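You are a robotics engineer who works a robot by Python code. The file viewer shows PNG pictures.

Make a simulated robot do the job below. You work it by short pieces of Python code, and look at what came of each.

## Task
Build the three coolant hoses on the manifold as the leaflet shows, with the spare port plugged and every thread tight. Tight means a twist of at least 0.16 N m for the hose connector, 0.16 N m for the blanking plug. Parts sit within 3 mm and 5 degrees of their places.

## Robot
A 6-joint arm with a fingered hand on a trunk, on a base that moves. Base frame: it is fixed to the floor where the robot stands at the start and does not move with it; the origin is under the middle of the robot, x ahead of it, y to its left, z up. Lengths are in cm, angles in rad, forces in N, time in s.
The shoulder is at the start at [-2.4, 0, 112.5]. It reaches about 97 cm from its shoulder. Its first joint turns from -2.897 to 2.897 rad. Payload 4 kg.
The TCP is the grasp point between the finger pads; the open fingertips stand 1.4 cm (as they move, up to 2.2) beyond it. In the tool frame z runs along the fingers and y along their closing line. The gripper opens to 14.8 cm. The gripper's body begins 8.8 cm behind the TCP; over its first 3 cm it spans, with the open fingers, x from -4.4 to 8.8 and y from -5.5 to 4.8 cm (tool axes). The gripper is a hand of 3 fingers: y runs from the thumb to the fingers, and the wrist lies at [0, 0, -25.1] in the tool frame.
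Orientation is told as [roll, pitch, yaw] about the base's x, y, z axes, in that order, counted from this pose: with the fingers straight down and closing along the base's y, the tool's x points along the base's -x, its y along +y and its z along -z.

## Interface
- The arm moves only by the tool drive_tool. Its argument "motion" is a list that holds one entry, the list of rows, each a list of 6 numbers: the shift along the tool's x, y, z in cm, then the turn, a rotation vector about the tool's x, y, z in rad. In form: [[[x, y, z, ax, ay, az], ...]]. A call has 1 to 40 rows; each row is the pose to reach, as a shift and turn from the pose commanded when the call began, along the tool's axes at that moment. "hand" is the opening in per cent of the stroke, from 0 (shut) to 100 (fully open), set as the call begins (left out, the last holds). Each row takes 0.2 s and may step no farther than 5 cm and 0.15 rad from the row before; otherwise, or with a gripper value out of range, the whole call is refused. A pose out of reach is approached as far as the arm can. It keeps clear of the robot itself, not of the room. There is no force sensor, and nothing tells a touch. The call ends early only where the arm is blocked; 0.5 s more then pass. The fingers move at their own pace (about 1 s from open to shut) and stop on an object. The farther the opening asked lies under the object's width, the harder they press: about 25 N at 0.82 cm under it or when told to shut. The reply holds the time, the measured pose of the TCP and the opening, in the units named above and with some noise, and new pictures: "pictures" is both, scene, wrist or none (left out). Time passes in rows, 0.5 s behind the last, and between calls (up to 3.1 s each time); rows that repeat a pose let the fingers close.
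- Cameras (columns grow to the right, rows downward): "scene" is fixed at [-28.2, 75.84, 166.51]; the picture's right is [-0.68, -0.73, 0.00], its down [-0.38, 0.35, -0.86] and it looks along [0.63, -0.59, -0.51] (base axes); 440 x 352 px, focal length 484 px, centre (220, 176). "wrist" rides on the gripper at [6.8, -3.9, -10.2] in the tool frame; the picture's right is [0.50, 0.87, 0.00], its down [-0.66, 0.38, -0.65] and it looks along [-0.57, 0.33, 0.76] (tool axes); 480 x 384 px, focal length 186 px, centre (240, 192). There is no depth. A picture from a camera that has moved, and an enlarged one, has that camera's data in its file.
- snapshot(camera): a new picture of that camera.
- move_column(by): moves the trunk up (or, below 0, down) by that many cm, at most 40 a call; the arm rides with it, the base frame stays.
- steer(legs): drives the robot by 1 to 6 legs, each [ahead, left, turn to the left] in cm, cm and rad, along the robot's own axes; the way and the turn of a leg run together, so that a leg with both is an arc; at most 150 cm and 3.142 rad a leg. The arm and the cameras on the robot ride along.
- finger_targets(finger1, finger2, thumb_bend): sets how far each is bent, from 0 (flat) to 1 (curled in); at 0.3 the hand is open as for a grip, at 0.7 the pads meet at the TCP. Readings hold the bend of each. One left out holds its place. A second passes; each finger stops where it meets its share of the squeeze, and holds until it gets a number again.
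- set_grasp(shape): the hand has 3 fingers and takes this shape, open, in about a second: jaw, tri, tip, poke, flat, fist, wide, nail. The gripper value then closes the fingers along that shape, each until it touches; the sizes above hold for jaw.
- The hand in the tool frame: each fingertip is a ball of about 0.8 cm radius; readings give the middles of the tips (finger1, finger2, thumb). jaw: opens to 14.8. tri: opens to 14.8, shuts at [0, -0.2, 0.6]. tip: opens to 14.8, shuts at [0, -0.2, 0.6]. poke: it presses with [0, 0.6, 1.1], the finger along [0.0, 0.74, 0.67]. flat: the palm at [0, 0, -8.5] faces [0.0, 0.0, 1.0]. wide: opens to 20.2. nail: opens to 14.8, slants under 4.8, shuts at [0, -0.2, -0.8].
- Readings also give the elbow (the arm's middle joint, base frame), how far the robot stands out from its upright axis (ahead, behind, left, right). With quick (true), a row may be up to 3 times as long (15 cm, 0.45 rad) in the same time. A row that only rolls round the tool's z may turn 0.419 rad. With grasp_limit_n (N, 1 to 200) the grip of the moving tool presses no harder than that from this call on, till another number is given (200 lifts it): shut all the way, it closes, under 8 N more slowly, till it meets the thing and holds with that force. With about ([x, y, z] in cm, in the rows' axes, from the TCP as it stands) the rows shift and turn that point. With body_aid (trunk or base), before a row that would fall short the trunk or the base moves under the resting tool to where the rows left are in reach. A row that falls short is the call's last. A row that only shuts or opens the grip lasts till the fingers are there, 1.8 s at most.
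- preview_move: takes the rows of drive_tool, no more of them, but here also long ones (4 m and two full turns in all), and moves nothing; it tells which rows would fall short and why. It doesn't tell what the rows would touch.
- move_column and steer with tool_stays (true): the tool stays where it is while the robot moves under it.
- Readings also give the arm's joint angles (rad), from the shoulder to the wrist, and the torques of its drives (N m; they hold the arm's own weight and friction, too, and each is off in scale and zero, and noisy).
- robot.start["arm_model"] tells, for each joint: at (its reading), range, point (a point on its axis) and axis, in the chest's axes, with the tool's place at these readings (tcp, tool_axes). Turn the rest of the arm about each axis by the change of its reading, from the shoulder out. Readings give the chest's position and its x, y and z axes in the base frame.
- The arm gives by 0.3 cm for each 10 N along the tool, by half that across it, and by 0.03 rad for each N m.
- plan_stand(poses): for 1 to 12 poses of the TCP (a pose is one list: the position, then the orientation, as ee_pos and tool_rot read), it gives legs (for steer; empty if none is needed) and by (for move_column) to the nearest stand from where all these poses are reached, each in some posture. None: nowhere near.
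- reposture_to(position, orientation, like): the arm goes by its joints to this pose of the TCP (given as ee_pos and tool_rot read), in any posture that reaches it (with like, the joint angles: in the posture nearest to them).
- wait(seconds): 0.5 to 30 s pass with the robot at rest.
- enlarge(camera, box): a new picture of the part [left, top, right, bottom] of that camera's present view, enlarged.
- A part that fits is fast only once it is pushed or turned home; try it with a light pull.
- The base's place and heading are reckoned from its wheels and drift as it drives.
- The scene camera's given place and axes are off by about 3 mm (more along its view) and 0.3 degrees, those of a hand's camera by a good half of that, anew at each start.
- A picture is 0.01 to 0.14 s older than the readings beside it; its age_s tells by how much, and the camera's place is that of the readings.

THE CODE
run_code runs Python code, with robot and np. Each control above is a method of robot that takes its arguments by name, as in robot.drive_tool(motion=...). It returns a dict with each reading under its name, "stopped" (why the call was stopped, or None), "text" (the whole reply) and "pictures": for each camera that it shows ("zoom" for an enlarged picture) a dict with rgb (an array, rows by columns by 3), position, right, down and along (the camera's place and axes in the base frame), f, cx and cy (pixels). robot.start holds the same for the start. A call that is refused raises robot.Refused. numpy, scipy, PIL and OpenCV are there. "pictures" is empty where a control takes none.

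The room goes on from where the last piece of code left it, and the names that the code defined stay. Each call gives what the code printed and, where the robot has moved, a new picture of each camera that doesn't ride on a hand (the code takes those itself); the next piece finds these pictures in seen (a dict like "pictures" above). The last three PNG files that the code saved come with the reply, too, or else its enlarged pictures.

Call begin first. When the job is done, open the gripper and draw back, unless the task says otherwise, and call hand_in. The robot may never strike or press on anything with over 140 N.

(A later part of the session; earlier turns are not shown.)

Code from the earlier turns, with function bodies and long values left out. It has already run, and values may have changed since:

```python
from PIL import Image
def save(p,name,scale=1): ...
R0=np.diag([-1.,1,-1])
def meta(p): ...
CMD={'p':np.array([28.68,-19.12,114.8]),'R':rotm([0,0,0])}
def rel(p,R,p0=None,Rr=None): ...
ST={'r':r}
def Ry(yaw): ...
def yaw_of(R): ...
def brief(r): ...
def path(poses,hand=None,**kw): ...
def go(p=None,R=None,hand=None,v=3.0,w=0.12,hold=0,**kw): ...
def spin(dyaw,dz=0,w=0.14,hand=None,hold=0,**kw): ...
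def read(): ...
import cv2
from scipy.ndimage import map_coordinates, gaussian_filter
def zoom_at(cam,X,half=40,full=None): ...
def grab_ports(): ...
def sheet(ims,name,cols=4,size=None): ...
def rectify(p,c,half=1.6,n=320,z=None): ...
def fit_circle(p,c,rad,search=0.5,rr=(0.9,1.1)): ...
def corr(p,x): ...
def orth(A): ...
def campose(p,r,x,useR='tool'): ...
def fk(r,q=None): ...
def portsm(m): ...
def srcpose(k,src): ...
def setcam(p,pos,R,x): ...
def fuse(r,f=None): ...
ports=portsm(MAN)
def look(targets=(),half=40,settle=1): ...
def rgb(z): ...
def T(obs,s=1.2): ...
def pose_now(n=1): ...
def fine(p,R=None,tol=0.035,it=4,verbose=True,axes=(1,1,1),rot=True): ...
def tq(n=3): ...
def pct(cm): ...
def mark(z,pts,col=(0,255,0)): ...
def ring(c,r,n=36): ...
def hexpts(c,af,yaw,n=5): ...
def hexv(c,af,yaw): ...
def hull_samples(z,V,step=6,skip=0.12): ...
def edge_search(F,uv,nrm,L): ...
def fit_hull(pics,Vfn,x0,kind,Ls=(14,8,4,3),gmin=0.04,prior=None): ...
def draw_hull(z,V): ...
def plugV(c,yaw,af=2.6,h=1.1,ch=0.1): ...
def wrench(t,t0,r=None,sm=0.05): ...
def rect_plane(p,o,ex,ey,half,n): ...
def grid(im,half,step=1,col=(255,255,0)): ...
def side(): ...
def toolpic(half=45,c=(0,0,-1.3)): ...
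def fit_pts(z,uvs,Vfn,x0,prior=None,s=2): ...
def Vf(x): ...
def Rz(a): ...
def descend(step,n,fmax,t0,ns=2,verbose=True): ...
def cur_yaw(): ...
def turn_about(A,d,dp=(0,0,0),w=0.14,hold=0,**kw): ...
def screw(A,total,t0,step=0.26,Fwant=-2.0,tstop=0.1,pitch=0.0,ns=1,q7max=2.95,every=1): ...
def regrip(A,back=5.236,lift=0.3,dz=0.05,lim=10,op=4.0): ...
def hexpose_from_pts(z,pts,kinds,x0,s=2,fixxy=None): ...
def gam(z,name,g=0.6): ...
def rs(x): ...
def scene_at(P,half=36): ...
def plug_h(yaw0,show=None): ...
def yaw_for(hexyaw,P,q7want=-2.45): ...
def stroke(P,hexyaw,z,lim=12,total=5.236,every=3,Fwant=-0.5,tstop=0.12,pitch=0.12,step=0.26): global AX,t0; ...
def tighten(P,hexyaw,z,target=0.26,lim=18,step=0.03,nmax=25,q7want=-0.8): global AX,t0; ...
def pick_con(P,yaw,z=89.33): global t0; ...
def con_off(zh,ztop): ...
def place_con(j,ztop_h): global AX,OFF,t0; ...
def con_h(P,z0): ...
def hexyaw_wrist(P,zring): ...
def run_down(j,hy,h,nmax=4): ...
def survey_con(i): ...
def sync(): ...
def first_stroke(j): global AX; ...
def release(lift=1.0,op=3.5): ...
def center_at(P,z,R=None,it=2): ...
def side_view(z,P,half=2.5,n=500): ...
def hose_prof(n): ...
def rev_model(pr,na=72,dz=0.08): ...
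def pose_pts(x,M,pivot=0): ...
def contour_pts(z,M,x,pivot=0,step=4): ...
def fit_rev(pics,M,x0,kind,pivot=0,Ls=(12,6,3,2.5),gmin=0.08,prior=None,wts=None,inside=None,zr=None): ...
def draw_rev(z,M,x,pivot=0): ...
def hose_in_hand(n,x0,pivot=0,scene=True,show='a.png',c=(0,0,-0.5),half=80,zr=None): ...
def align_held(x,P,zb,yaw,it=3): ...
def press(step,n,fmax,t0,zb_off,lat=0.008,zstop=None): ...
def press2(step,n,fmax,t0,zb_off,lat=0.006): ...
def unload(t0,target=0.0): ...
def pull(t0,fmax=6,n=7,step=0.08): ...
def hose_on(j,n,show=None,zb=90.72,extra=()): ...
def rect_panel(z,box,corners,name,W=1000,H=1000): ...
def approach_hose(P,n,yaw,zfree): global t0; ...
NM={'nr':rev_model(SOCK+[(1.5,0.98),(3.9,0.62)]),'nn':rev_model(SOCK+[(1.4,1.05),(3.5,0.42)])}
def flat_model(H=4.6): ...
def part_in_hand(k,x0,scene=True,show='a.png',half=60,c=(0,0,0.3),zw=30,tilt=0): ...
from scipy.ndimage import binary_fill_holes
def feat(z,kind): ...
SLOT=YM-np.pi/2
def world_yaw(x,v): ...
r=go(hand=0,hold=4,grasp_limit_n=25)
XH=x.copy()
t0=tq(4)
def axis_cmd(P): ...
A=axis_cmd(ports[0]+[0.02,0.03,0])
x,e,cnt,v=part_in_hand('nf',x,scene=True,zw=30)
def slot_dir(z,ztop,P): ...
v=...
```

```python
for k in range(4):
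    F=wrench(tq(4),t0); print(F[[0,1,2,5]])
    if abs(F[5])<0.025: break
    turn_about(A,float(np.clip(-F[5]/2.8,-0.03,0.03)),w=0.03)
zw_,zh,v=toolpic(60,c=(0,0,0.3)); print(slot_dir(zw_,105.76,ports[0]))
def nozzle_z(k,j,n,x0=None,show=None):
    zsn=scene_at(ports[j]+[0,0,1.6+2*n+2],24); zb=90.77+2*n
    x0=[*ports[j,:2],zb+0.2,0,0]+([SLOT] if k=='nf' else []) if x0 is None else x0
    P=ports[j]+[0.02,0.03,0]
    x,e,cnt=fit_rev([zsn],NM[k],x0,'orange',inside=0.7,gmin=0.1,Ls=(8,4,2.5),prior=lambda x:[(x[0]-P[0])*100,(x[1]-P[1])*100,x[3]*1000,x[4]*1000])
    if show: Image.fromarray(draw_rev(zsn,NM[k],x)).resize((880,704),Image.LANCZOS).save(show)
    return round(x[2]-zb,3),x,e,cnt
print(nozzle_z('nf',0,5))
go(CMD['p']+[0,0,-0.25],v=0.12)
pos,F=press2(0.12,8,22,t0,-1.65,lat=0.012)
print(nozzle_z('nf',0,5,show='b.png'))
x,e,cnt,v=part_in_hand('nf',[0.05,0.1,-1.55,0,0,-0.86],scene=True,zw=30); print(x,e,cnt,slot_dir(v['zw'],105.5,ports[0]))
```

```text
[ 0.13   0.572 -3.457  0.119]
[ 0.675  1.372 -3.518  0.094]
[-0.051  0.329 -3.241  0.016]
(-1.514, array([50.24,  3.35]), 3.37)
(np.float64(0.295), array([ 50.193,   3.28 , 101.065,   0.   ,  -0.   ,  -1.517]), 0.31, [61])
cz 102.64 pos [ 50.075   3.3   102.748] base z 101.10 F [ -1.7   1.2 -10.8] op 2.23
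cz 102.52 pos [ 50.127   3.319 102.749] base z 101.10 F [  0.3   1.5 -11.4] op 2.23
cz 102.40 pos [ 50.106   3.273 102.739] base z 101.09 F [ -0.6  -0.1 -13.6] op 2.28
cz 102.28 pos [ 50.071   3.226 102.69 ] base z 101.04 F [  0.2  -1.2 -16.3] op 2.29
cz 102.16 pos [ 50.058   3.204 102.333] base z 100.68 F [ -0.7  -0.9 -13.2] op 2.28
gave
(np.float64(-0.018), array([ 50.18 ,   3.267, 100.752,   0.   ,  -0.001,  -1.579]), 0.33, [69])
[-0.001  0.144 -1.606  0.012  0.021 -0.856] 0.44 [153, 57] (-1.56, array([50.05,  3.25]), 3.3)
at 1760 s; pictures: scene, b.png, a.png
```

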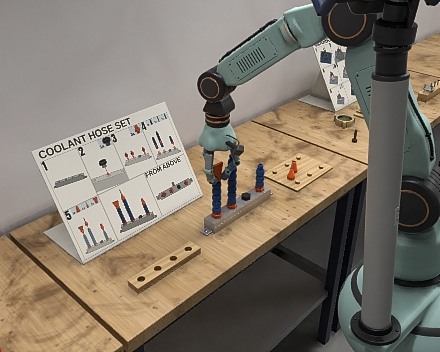

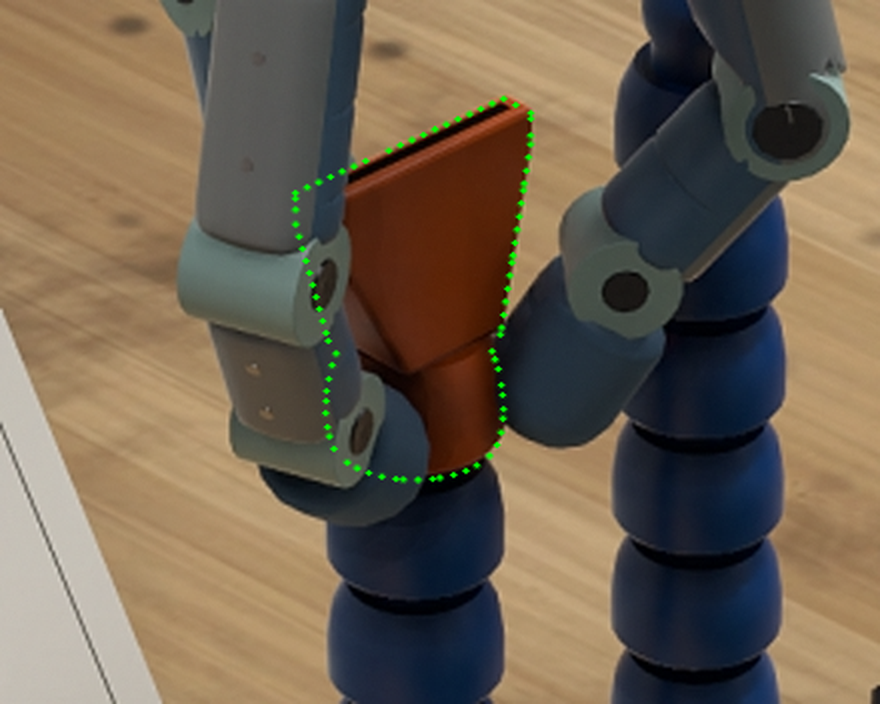

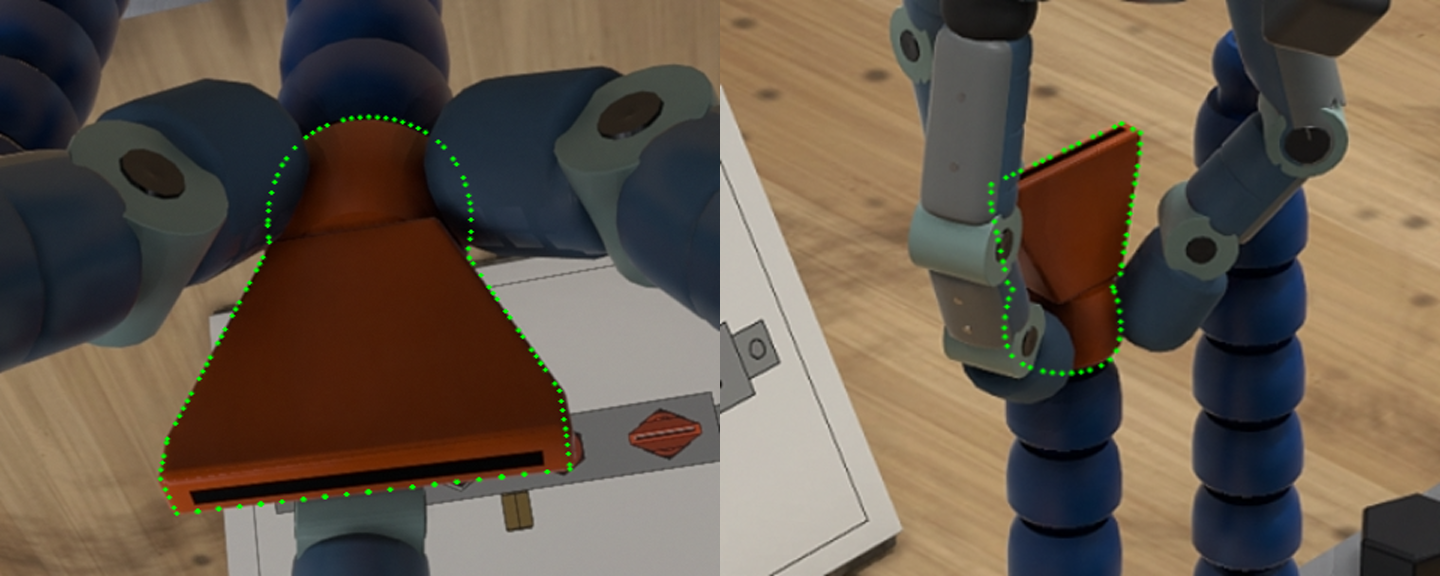

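```python
go(CMD['p']+[0,0,-0.1]); print(wrench(tq(2),t0)[:3],nozzle_z('nf',0,5)[0])
unload(t0,-1.0)
A=axis_cmd(ports[0]+[0.02,0.03,0])
for k in range(7):
    zw_,zh,v=toolpic(60,c=(0,0,0.3)); s=slot_dir(zw_,105.36,ports[0]); F=wrench(tq(3),t0); print(s,F[[0,1,2,5]])
    err=SLOT-s[0]
    if abs(err)<0.012 or abs(F[5])>0.115: break
    turn_about(A,float(np.clip(err,-0.02,0.02)),w=0.03)
for k in range(4):
    F=wrench(tq(4),t0); print(F[[0,1,2,5]])
    if abs(F[5])<0.025: break
    turn_about(A,float(np.clip(-F[5]/2.8,-0.03,0.03)),w=0.03)
zw_,zh,v=toolpic(60,c=(0,0,0.3)); print(slot_dir(zw_,105.36,ports[0]),nozzle_z('nf',0,5))
```

```text
[ -0.991  -0.446 -13.925] -0.166
unloaded 102.59 [ 50.142   3.281 102.367] [-0.8 -0.2 -1.3]
(-1.531, array([50.1 ,  3.34]), 3.34) [-0.849 -0.086 -1.411  0.004]
(-1.53, array([50.13,  3.32]), 3.32) [-0.275 -0.212 -0.654  0.002]
(-1.529, array([50.12,  3.34]), 3.32) [-0.178 -0.074  0.029  0.048]
(-1.526, array([50.11,  3.28]), 3.3) [-0.174 -0.033  0.071  0.126]
[-0.232  0.076 -0.083  0.139]
[-0.316  0.027 -0.017  0.107]
[-0.364  0.045 -0.366  0.022]
(-1.523, array([50.14,  3.34]), 3.32) (np.float64(-0.173), array([ 50.186,   3.273, 100.597,   0.   ,  -0.   ,  -1.531]), 0.36, [68])
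at 1785 s; pictures: scene, 3316_zoom.png, 3336_zoom.png, 3338_zoom.png
```

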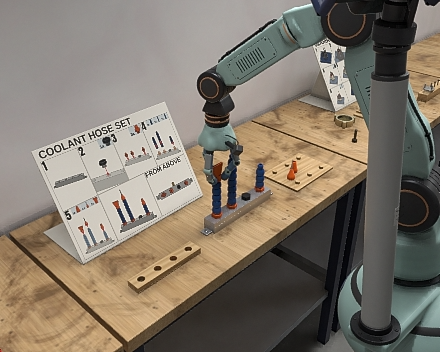

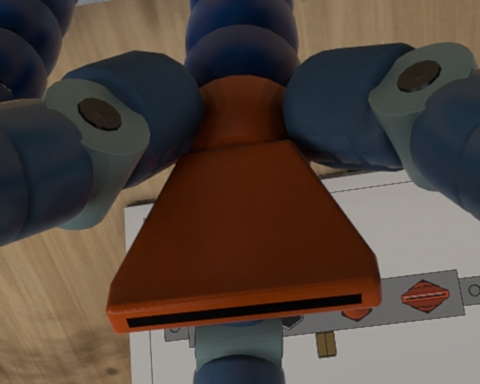

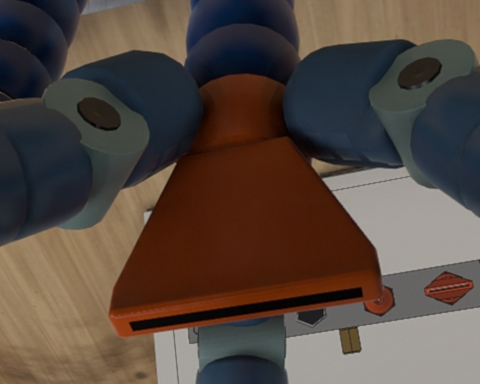

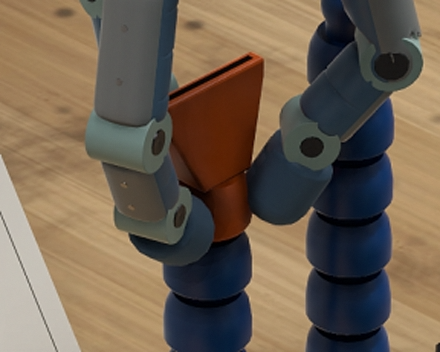

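```python
ok=pull(t0,fmax=5.0); print(ok,nozzle_z('nf',0,5)[0])
unload(t0,-1.0)
for k in range(6):
    go(CMD['p']+[0,0,-0.15]); F=wrench(tq(2),t0); zz=nozzle_z('nf',0,5)[0]; print(F[[0,1,2,5]],fuse(ST['r'])[0],zz,ST['r']['opening'])
    if -F[2]>17 or zz<-0.26: break
unload(t0,-0.5)
zw_,zh,v=toolpic(60,c=(0,0,0.3)); print(slot_dir(zw_,105.3,ports[0]),nozzle_z('nf',0,5,show='b.png'))
```

```text
pull cz 102.67 pos [ 50.16    3.262 102.36 ] F [ 0.1 -0.   2.8] op 2.25
pull cz 102.75 pos [ 50.16    3.262 102.36 ] F [0.1 0.  3. ] op 2.25
pull cz 102.83 pos [ 50.169   3.265 102.36 ] F [0.7 0.2 4.9] op 2.25
pull cz 102.91 pos [ 50.201   3.273 102.386] F [1.2 0.3 6.5] op 2.24
True -0.156
unloaded 102.55 [ 50.172   3.268 102.322] [ 0.3  0.  -1.6]
[-0.007 -0.052 -5.035 -0.058] [ 50.146   3.198 102.284] -0.16 2.23
[-0.074 -0.128 -7.831 -0.059] [ 50.168   3.201 102.277] -0.163 2.24
[ -0.07    0.018 -10.405  -0.059] [ 50.18    3.09  102.298] -0.156 2.24
[  1.768  -0.854 -14.727  -0.045] [ 50.24    3.079 102.197] -0.151 2.34
[  0.531  -0.313 -18.098  -0.039] [ 50.21    3.05  102.202] -0.171 2.33
unloaded 102.54 [ 50.152   3.134 102.346] [-0.4 -0.4 -1.7]
(-1.536, array([50.15,  3.21]), 3.34) (np.float64(-0.177), array([ 50.18 ,   3.268, 100.593,   0.   ,  -0.   ,  -1.554]), 0.27, [61])
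at 1808 s; pictures: scene, b.png
```

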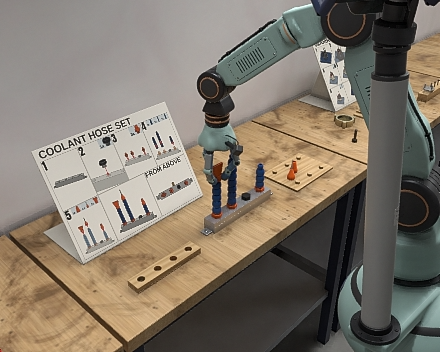

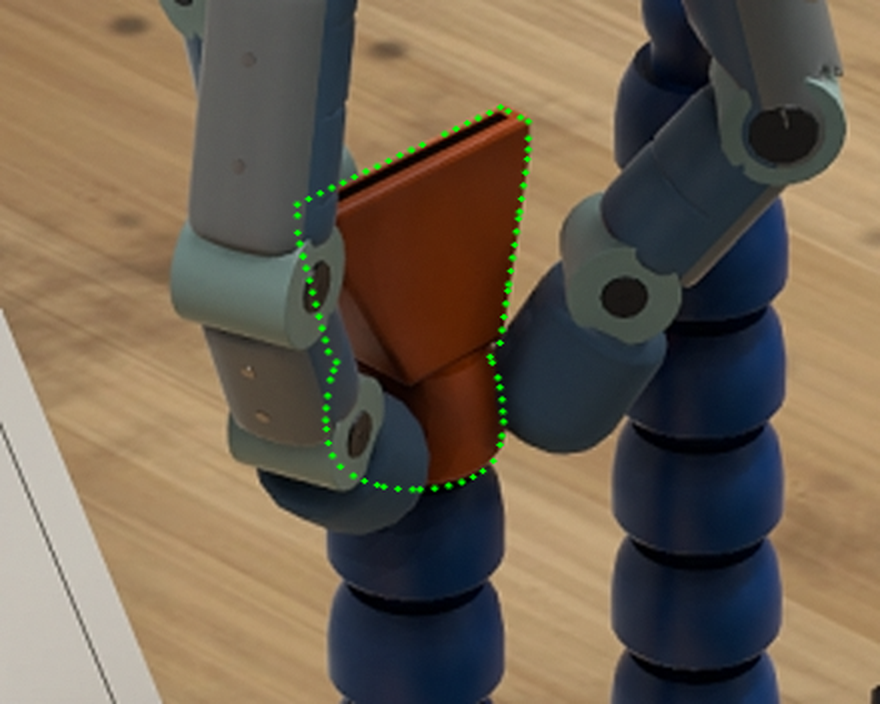

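```python
go(hand=pct(4.8),hold=4,grasp_limit_n=200)
go(CMD['p']+[0,0,10],v=0.8); sync()
print(nozzle_z('nf',0,5,show='b.png'))
zz=zoom_at('scene',ports[0]+[0,0,11],18); save(zz,'c.png',2)
def approach_nozzle(k,P,yaw,ztop):
    go([*CMD['p'][:2],114],v=2); go([P[0],P[1],114],Ry(yaw),hand=pct(4.0),v=3)
    go([P[0],P[1],ztop+2.6],v=2); sync(); go([P[0],P[1],ztop+2.6],Ry(yaw))
    pos,R=fine([P[0],P[1],ztop+2.6],Ry(yaw),it=1,verbose=False)
    x,e,cnt,v=part_in_hand(k,[0,0,86.58-pos[2],0,0],scene=False,c=(0,0,-4),tilt=3000,zw=300); Pw=v['pos']+v['R']@R0.T@x[:3]; print(x,e,cnt,v['pos'],Pw)
    return Pw
NR=approach_nozzle('nr',np.array([53.78,-33.94,86.58]),0.35,93.4)
```

```text
sync [-0.024  0.028 -0.159] [-2.7 -0.  -0.1]
(np.float64(-0.164), array([ 50.17 ,   3.249, 100.606,   0.   ,  -0.   ,  -1.514]), 0.43, [104])
sync [-0.023  0.034 -0.146] [ 1.7  3.  -0.6]
[ 0.019 -0.067 -9.376 -0.     0.   ] 0.81 [75] [ 53.769 -33.904  95.958] [ 53.78  -33.949  86.581]
at 1823 s; pictures: scene, b.png, c.png, a.png
```

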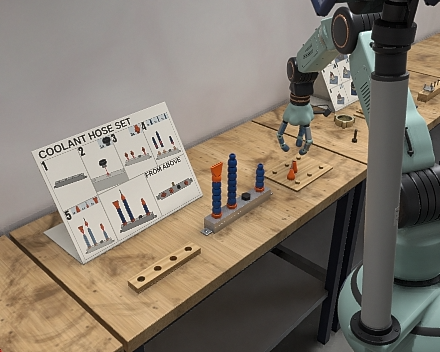

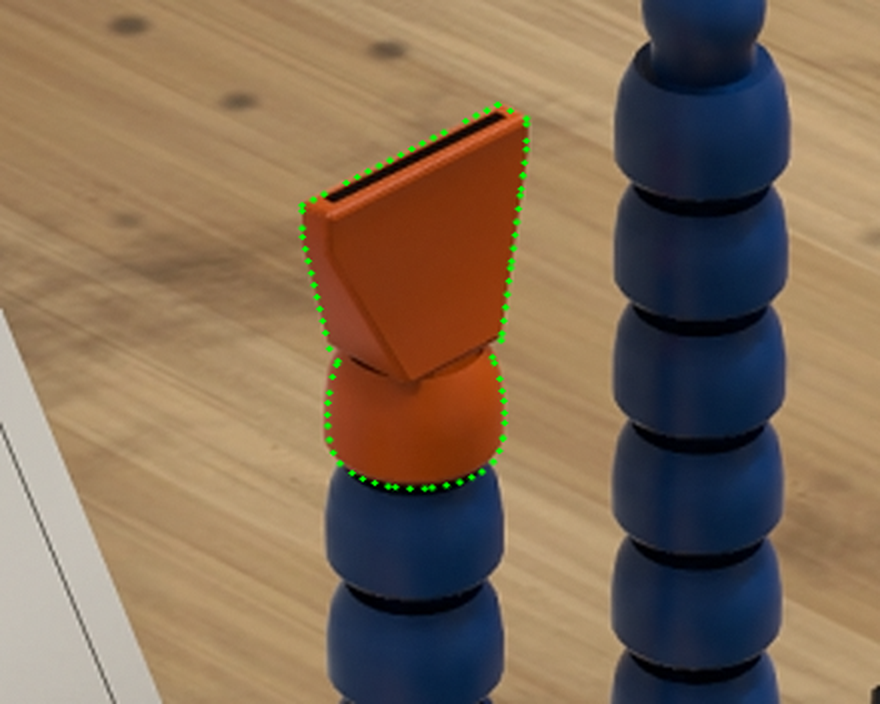

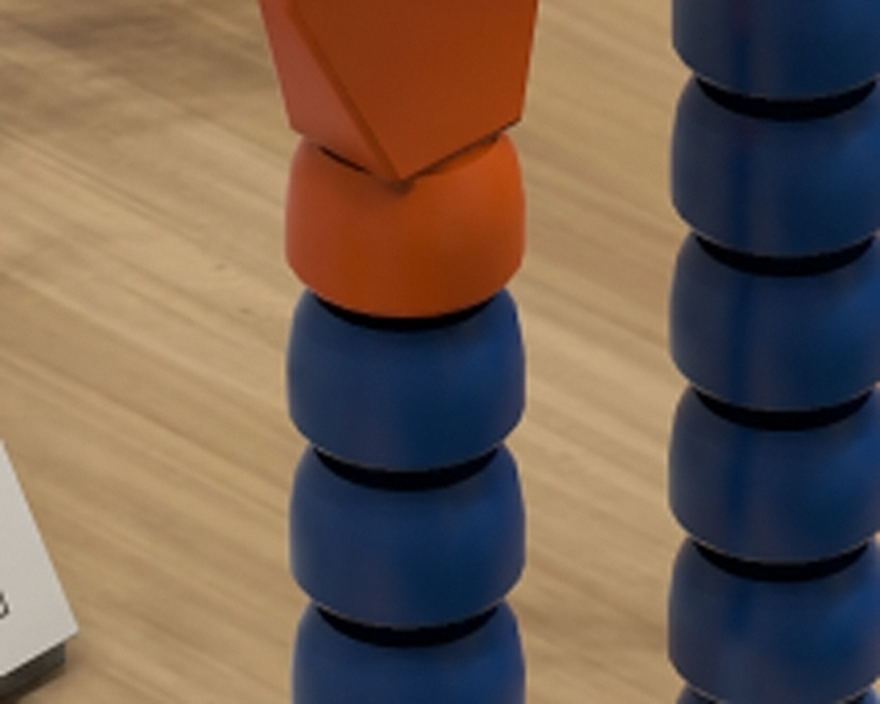

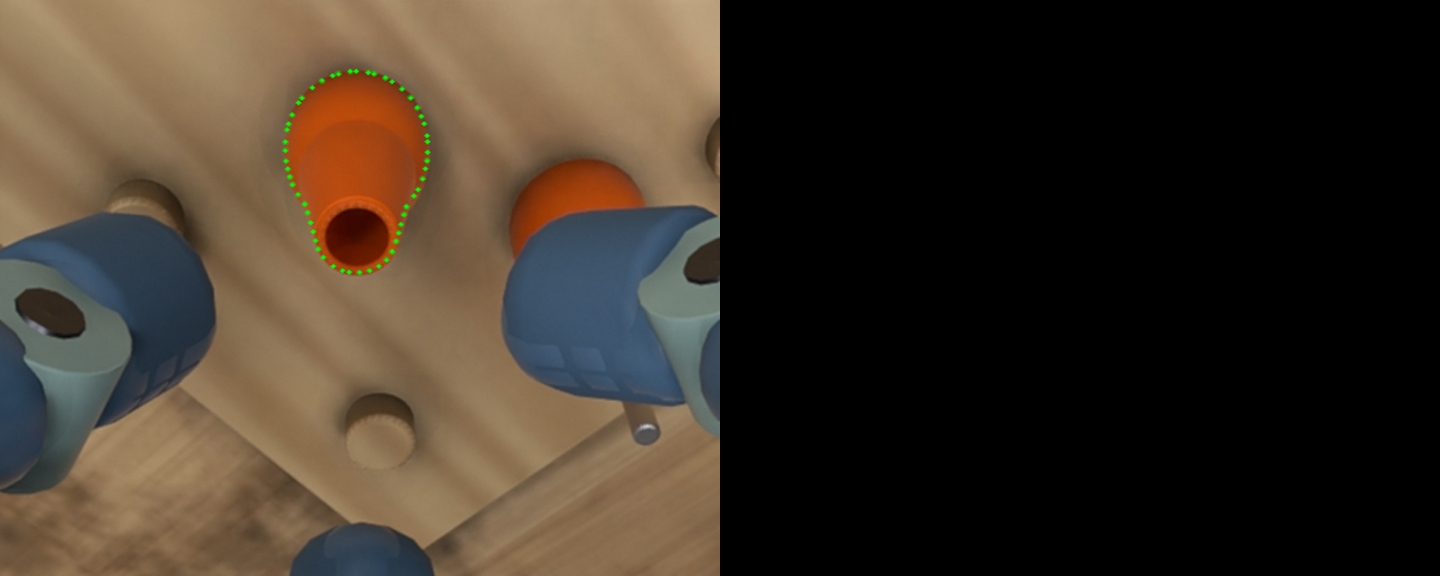

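```python
def grab_nozzle(k,P,yaw):
    global t0
    pos=pose_now()[0]
    go(CMD['p']+[*(P[:2]-pos[:2]),90.0-pos[2]],v=0.8,hand=pct(3.4))
    pos,R=fine([*P[:2],89.2],Ry(yaw),it=2,verbose=False)
    x,e,cnt,v=part_in_hand(k,[0,0,86.58-pos[2],0,0],scene=False,tilt=3000,zw=300,show=None); print('above',x,e,cnt,v['pos'])
    t0=tq(4); d=Rz(yaw)@x[:3]
    go(CMD['p']+[d[0]*0.8,d[1]*0.8,88.54-v['pos'][2]],v=0.25); print(pose_now()[0],wrench(tq(2),t0)[:3])
    x,e,cnt,v=part_in_hand(k,[0,0,-1.95,0,0],scene=False,tilt=3000,zw=300,show='c.png'); print('down',x,e,cnt,v['pos'])
    r=go(hand=0,hold=8,grasp_limit_n=5); print(brief(r),r['fingertips'])
    r=go(hand=0,hold=4,grasp_limit_n=15); print(brief(r),r['fingertips'])
    for dz in (0.4,1.0):
        go(CMD['p']+[0,0,dz],v=0.2); print(pose_now()[0],wrench(tq(2),t0)[:3],ST['r']['opening'])
    x,e,cnt,v=part_in_hand(k,[0,0,-1.92,0,0],scene=True,zw=100); print('held',x,e,cnt)
    return x
x=grab_nozzle('nr',NR,0.35)
```

```text
above [ 0.045  0.06  -2.626 -0.     0.   ] 0.82 [88] [ 53.818 -33.967  89.212]
[ 53.81  -33.955  88.633] [ 0.052  0.036 -0.018]
down [-0.008  0.028 -1.927 -0.     0.   ] 1.07 [109] [ 53.81  -33.955  88.635]
t1835.8 p[53.79, -33.93, 88.6] rot[0.002, 0.002, 0.35] op2.38 q7 -2.456 tq[0.31, -20.58, -0.12, -8.32, 0.05, 0.1, 0.13] stop:None [[1.64, 0.86, 0.54], [-1.62, 0.91, 0.63], [-0.03, -1.9, 0.53]]
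t1836.8 p[53.79, -33.93, 88.6] rot[0.002, 0.002, 0.35] op2.25 q7 -2.456 tq[0.39, -20.44, -0.2, -8.27, 0.09, 0.11, 0.14] stop:None [[1.45, 0.86, 0.5], [-1.59, 0.76, 0.54], [-0.06, -1.81, 0.47]]
[ 53.819 -33.991  89.012] [0.097 0.033 0.168] 2.25
[ 53.837 -33.913  90.048] [ 0.142 -0.01  -0.115] 2.36
held [-0.167 -0.07  -1.854 -0.012  0.021] 0.67 [82, 36]
at 1843 s; pictures: scene, c.png, a.png
```

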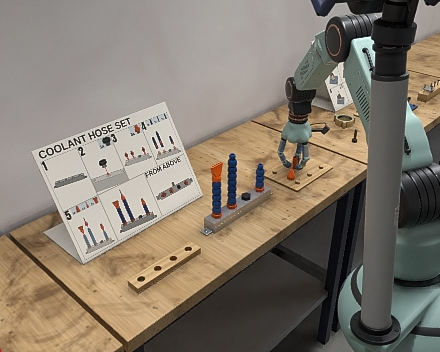

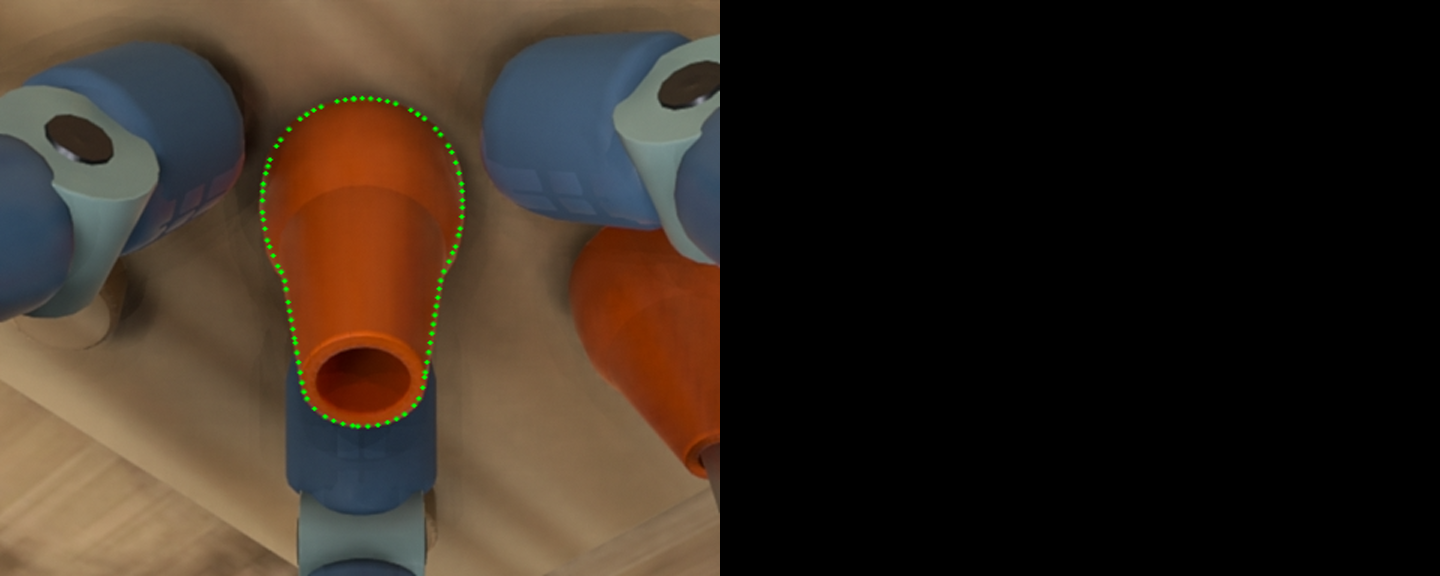

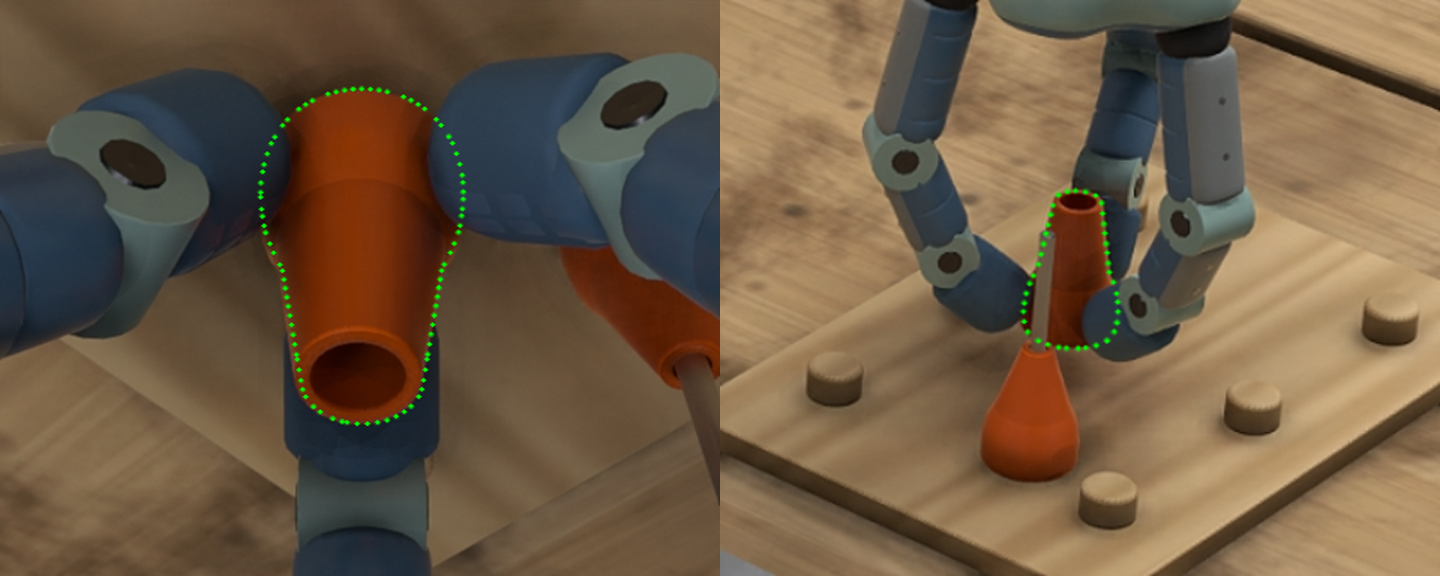

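```python
go([*CMD['p'][:2],104],v=1.5)
go([*ports[3,:2],104],Ry(0.82),v=2.0); sync()
go([*ports[3,:2],101],Ry(0.82),v=0.8)
r=go(hand=0,hold=3,grasp_limit_n=25)
pos,R=fine([*ports[3,:2],101.0],Ry(0.82),it=1)
x,e,cnt,v=part_in_hand('nr',x,scene=True,zw=100); print(x,e,cnt,v['pos'],brief(ST['r']))
XH=x.copy(); XH[3:5]*=0.6
align_held(XH,ports[3]+[0.015,0.015,0],98.1,0.82,it=2)
x,e,cnt,v=part_in_hand('nr',x,scene=True,zw=100); print(x,e,cnt,v['pos']+v['R']@R0.T@x[:3])
t0=tq(4)
pos,F=press(0.12,16,6,t0,x[2],lat=0.012)
print(nozzle_z('nr',3,3,show='b.png'))
```

```text
sync [-0.089  0.005  0.001] [2.1 1.3 0.1]
  err [-0.005 -0.037 -0.098] [ 3.8  3.9 -0.5]
  err [-0.06  -0.042  0.059] [ 3.6  4.6 -0.6]
[-0.161 -0.059 -1.841 -0.019  0.033] 0.46 [79, 48] [ 51.237 -14.691 100.943] t1851.8 p[51.27, -14.8, 100.93] rot[-0.007, 0.0, 0.821] op2.41 q7 -2.527 tq[-0.72, -15.22, -0.13, -9.22, 0.08, 0.08, 0.11] stop:None
align err [-0.007  0.051 -0.028] [-5.1 -1.4  0.2]
[-0.136 -0.088 -1.842 -0.027  0.017] 0.5 [81, 43] [ 51.228 -14.678  98.067]
cz 99.81 pos [ 51.209 -14.603  99.808] base z 97.97 F [0.  0.  0.1] op 2.35
cz 99.69 pos [ 51.262 -14.559  99.754] base z 97.91 F [-0.   0.   0.2] op 2.35
cz 99.57 pos [ 51.268 -14.58   99.618] base z 97.78 F [-0.   0.1  0.2] op 2.35
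cz 99.45 pos [ 51.17  -14.629  99.466] base z 97.62 F [ 1.1  1.5 -0.8] op 2.36
cz 99.33 pos [ 51.144 -14.604  99.413] base z 97.57 F [ 0.4  0.8 -1.6] op 2.36
cz 99.21 pos [ 51.223 -14.597  99.274] base z 97.43 F [ 0.9  1.9 -2.5] op 2.39
cz 99.09 pos [ 51.208 -14.618  99.211] base z 97.37 F [ 0.3  0.8 -4. ] op 2.41
cz 98.97 pos [ 51.205 -14.62   99.19 ] base z 97.35 F [ 0.4  0.7 -5.2] op 2.4
cz 98.85 pos [ 51.227 -14.605  99.117] base z 97.28 F [ 0.3  0.7 -7.9] op 2.42
(np.float64(0.108), array([ 51.195, -14.704,  96.878,   0.   ,  -0.   ]), 0.46, [27])
at 1875 s; pictures: scene, a.png, b.png
```

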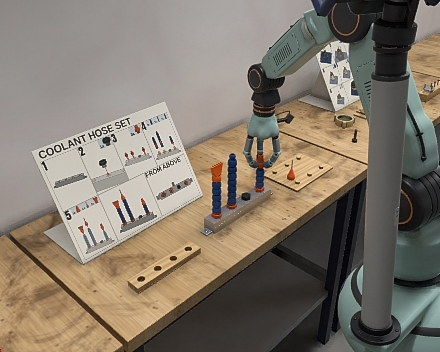

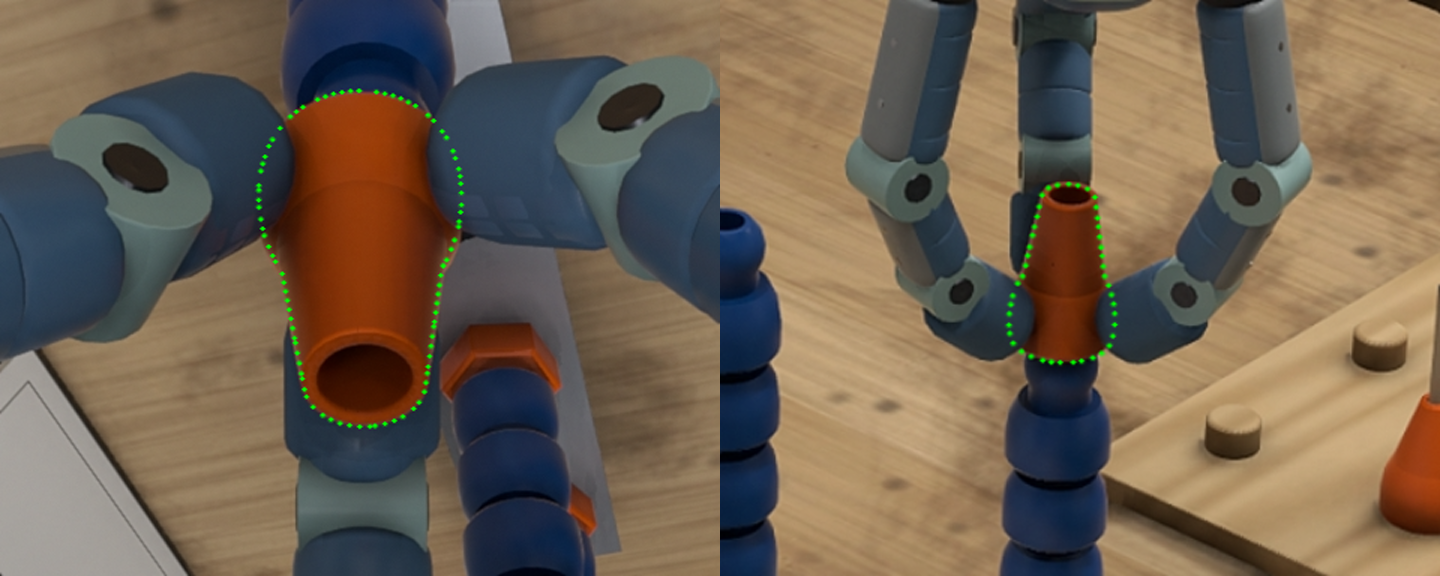

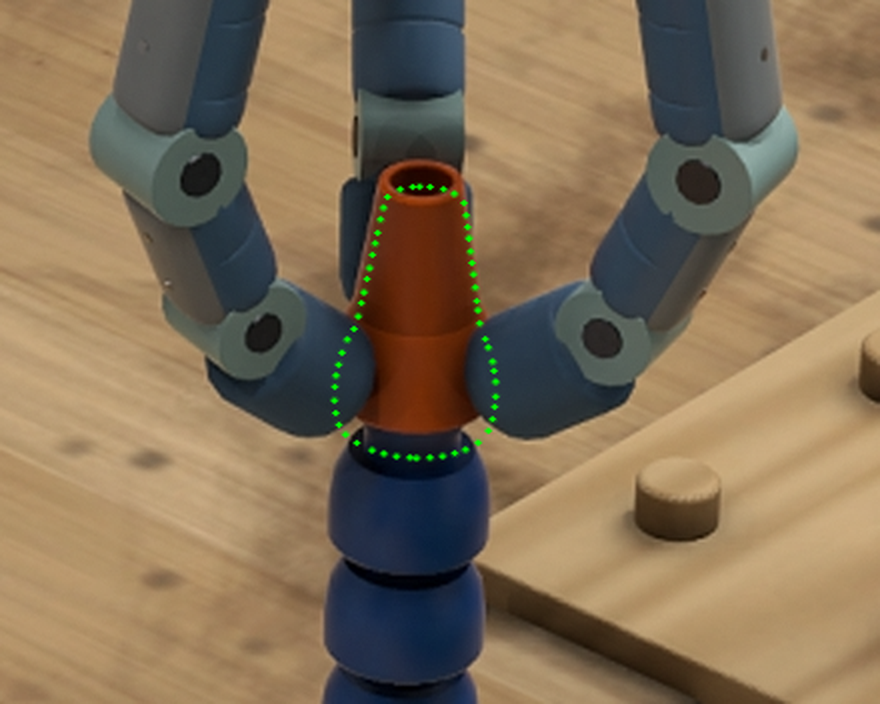

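```python
def nz(k,j,n,guess,show=None):
    return nozzle_z(k,j,n,x0=[*ports[j,:2],90.77+2*n+guess,0,0],show=show)[0]
def press_home(k,j,n,g,fmax=22,nmax=14):
    dp=np.zeros(3)
    for i in range(nmax):
        z0=fuse(ST['r'])[0][2]
        go(CMD['p']+dp+[0,0,-0.12]); F=wrench(tq(2),t0); pos=fuse(ST['r'])[0]
        dp=np.clip(-F[:3]*[.012,.012,0],-.04,.04)
        g=nz(k,j,n,g+(pos[2]-z0)*0.8); print(f"cz {CMD['p'][2]:.2f}",pos,F[:3].round(1),g,ST['r']['opening'])
        if -F[2]>fmax: break
    return g
g=nz('nr',3,3,0.55); print(g)
g=press_home('nr',3,3,g,fmax=20)
nz('nr',3,3,g,'b.png')
```

```text
0.52
cz 98.73 [ 51.187 -14.741  99.104] [ 0.2  0.3 -9.7] 0.505 2.42
cz 98.61 [ 51.187 -14.74   98.989] [  0.2   0.4 -11.3] 0.458 2.43
cz 98.49 [ 51.209 -14.718  98.911] [ -0.    0.5 -12.7] 0.414 2.43
cz 98.37 [ 51.232 -14.715  98.89 ] [ -0.    0.5 -13.3] 0.424 2.43
cz 98.25 [ 51.12  -14.772  98.798] [ -1.4  -0.4 -16.6] 0.347 2.43
cz 98.13 [ 51.156 -14.732  98.591] [ -1.    0.2 -13.2] 0.024 2.43
cz 98.01 [ 51.137 -14.745  98.443] [ -0.7   0.7 -13.8] -0.066 2.43
cz 97.89 [ 51.168 -14.706  98.384] [ -1.    0.7 -14.6] -0.143 2.53
cz 97.77 [ 51.192 -14.715  98.381] [ -0.7   0.6 -17.3] -0.161 2.52
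cz 97.65 [ 51.199 -14.718  98.378] [ -0.7   0.6 -19. ] -0.16 2.52
cz 97.53 [ 51.275 -14.697  98.355] [  1.   -0.4 -21.7] -0.161 2.52
at 1890 s; pictures: scene, b.png
```

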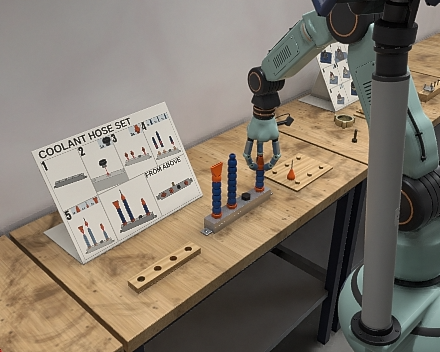

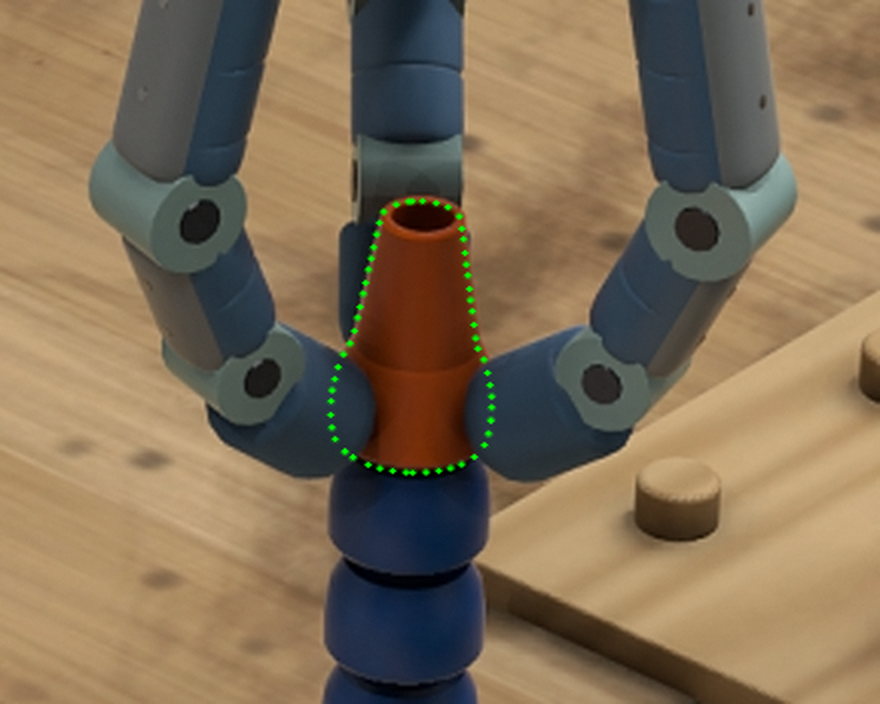

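```python
unload(t0); ok=pull(t0,fmax=5.5); print(ok,nz('nr',3,3,-0.16))
unload(t0)
go(hand=pct(4.2),hold=4,grasp_limit_n=200)
go(CMD['p']+[0,0,7],v=0.8); sync()
print(nozzle_z('nr',3,3,x0=[*ports[3,:2],96.6,0,0],show='b.png'))
# needle: pegs at azimuth 169 (3.3 cm), 11 (5.8 cm), 243 (6.5 cm): fingers at 109, 229, 349
NN=approach_nozzle('nn',np.array([51.63,-30.08,86.58]),np.radians(79-120),93.4)
```

```text
unloaded 98.5 [ 51.233 -14.721  98.459] [ 1.5 -1.3 -0.5]
pull cz 98.58 pos [ 51.174 -14.733  98.509] F [ 2.7 -2.   2.2] op 2.43
pull cz 98.66 pos [ 51.241 -14.746  98.574] F [ 1.7 -0.9  5.8] op 2.42
True -0.131
unloaded 98.49 [ 51.185 -14.71   98.468] [ 0.7 -0.2  0.5]
sync [ 0.042  0.086 -0.084] [-7.1  1.   1.8]
(np.float64(-0.127), array([ 51.191, -14.706,  96.643,   0.   ,  -0.   ]), 0.51, [87])
sync [-0.08  -0.014  0.184] [ 0.1 -2.   0.6]
[-0.012  0.015 -9.397  0.    -0.   ] 0.53 [66] [ 51.578 -30.121  95.974] [ 51.597 -30.1    86.577]
at 1916 s; pictures: scene, b.png, a.png
```

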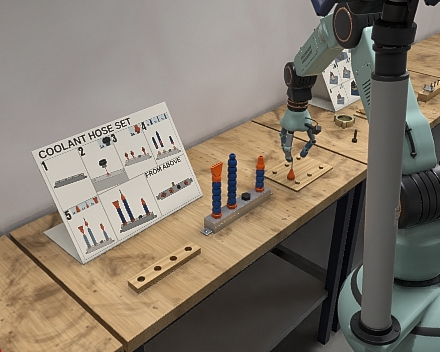

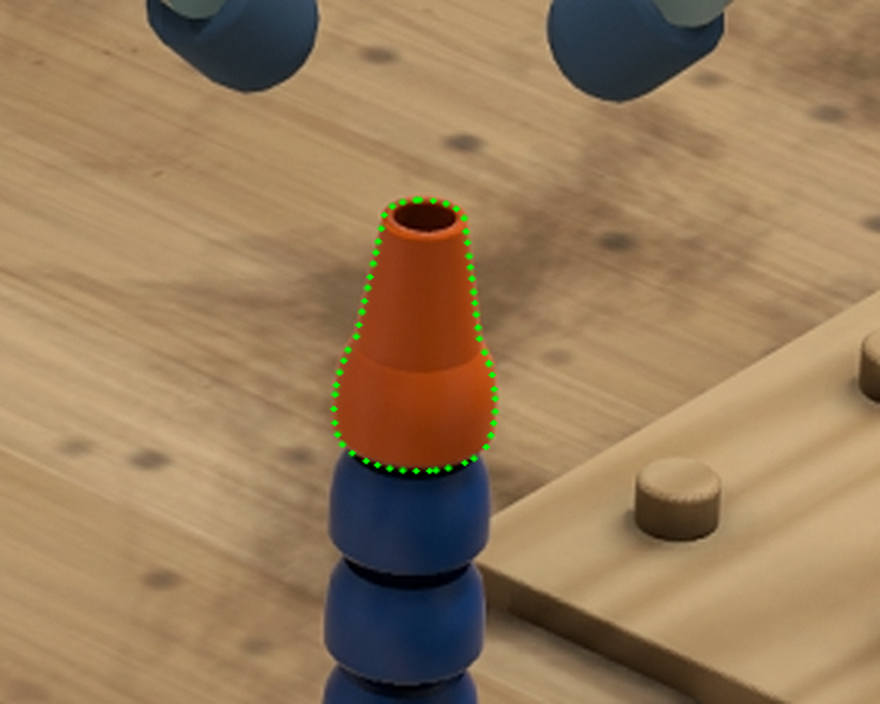

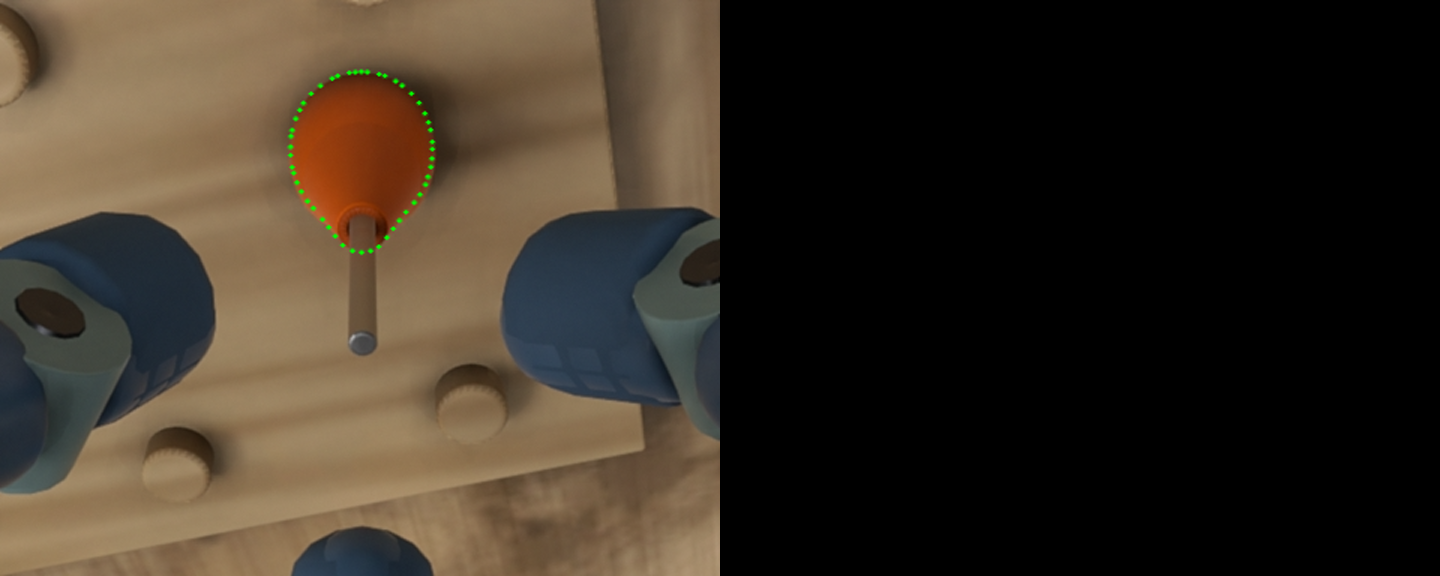

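```python
yaw=np.radians(79-120); P=NN; k='nn'
pos=pose_now()[0]
go(CMD['p']+[*(P[:2]-pos[:2]),90.0-pos[2]],v=0.8,hand=pct(3.3))
pos,R=fine([*P[:2],89.0],Ry(yaw),it=2,verbose=False)
x,e,cnt,v=part_in_hand(k,[0,0,86.58-pos[2],0,0],scene=False,tilt=3000,zw=300,show=None); print('above',x,e,cnt,v['pos'])
t0=tq(4); d=Rz(yaw)@x[:3]
go(CMD['p']+[d[0]*0.8,d[1]*0.8,88.62-v['pos'][2]],v=0.25); print(pose_now()[0],wrench(tq(2),t0)[:3])
pos,F=descend(0.07,5,0.7,t0)
go(CMD['p']+[0,0,0.08]); print(pose_now()[0],wrench(tq(2),t0)[:3])
x,e,cnt,v=part_in_hand(k,[0,0,-1.85,0,0],scene=False,tilt=3000,zw=300,show='c.png'); print('down',x,e,cnt,v['pos'])
r=go(hand=0,hold=8,grasp_limit_n=6); print(brief(r),r['fingertips'])
r=go(hand=0,hold=4,grasp_limit_n=15); print(brief(r),r['fingertips'],wrench(tq(2),t0)[:3])
for dz in (0.4,1.0):
    go(CMD['p']+[0,0,dz],v=0.2); print(pose_now()[0],wrench(tq(2),t0)[:3],ST['r']['opening'])
x,e,cnt,v=part_in_hand(k,[0,0,-1.82,0,0],scene=True,zw=100); print('held',x,e,cnt)
```

```text
above [ 0.034 -0.013 -2.409 -0.    -0.   ] 0.89 [64] [ 51.59  -29.986  88.99 ]
[ 51.564 -30.032  88.672] [ 0.04   0.031 -0.071]
88.8 [ 51.589 -30.023  88.63 ] [ 0.03  -0.038 -0.087  0.014] 3.25
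88.73 [ 51.618 -30.065  88.532] [ 0.033 -0.049  0.242  0.003] 3.25
88.66 [ 51.604 -30.071  88.447] [ 0.011  0.041  0.137 -0.001] 3.25
88.59 [ 51.589 -30.084  88.362] [0.024 0.081 0.2   0.006] 3.25
88.52 [ 51.589 -30.084  88.362] [-0.025 -0.007  0.096  0.017] 3.25
[ 51.589 -30.045  88.341] [ 0.05  -0.102  0.084]
down [ 0.096  0.015 -1.851 -0.    -0.   ] 0.93 [83] [ 51.589 -30.045  88.341]
t1938.3 p[51.5, -30.03, 88.36] rot[0.002, 0.0, -0.715] op2.12 q7 -1.346 tq[0.14, -19.21, -0.15, -7.63, 0.07, 0.14, 0.13] stop:None [[1.72, 0.9, 0.46], [-1.55, 1.02, 0.61], [0.01, -1.81, 0.64]]
t1939.4 p[51.5, -30.03, 88.36] rot[0.002, 0.0, -0.715] op2.16 q7 -1.346 tq[0.19, -19.3, -0.18, -7.77, 0.1, 0.15, 0.14] stop:None [[1.67, 0.9, 0.49], [-1.54, 0.91, 0.6], [-0.07, -1.65, 0.51]] [0.047 0.05  0.276]
[ 51.506 -30.082  88.862] [0.066 0.021 0.206] 2.16
[ 51.512 -30.042  89.842] [ 0.182 -0.088 -0.14 ] 2.15
held [ 0.028  0.081 -1.821 -0.009 -0.001] 0.57 [57, 25]
at 1946 s; pictures: scene, c.png, a.png
```

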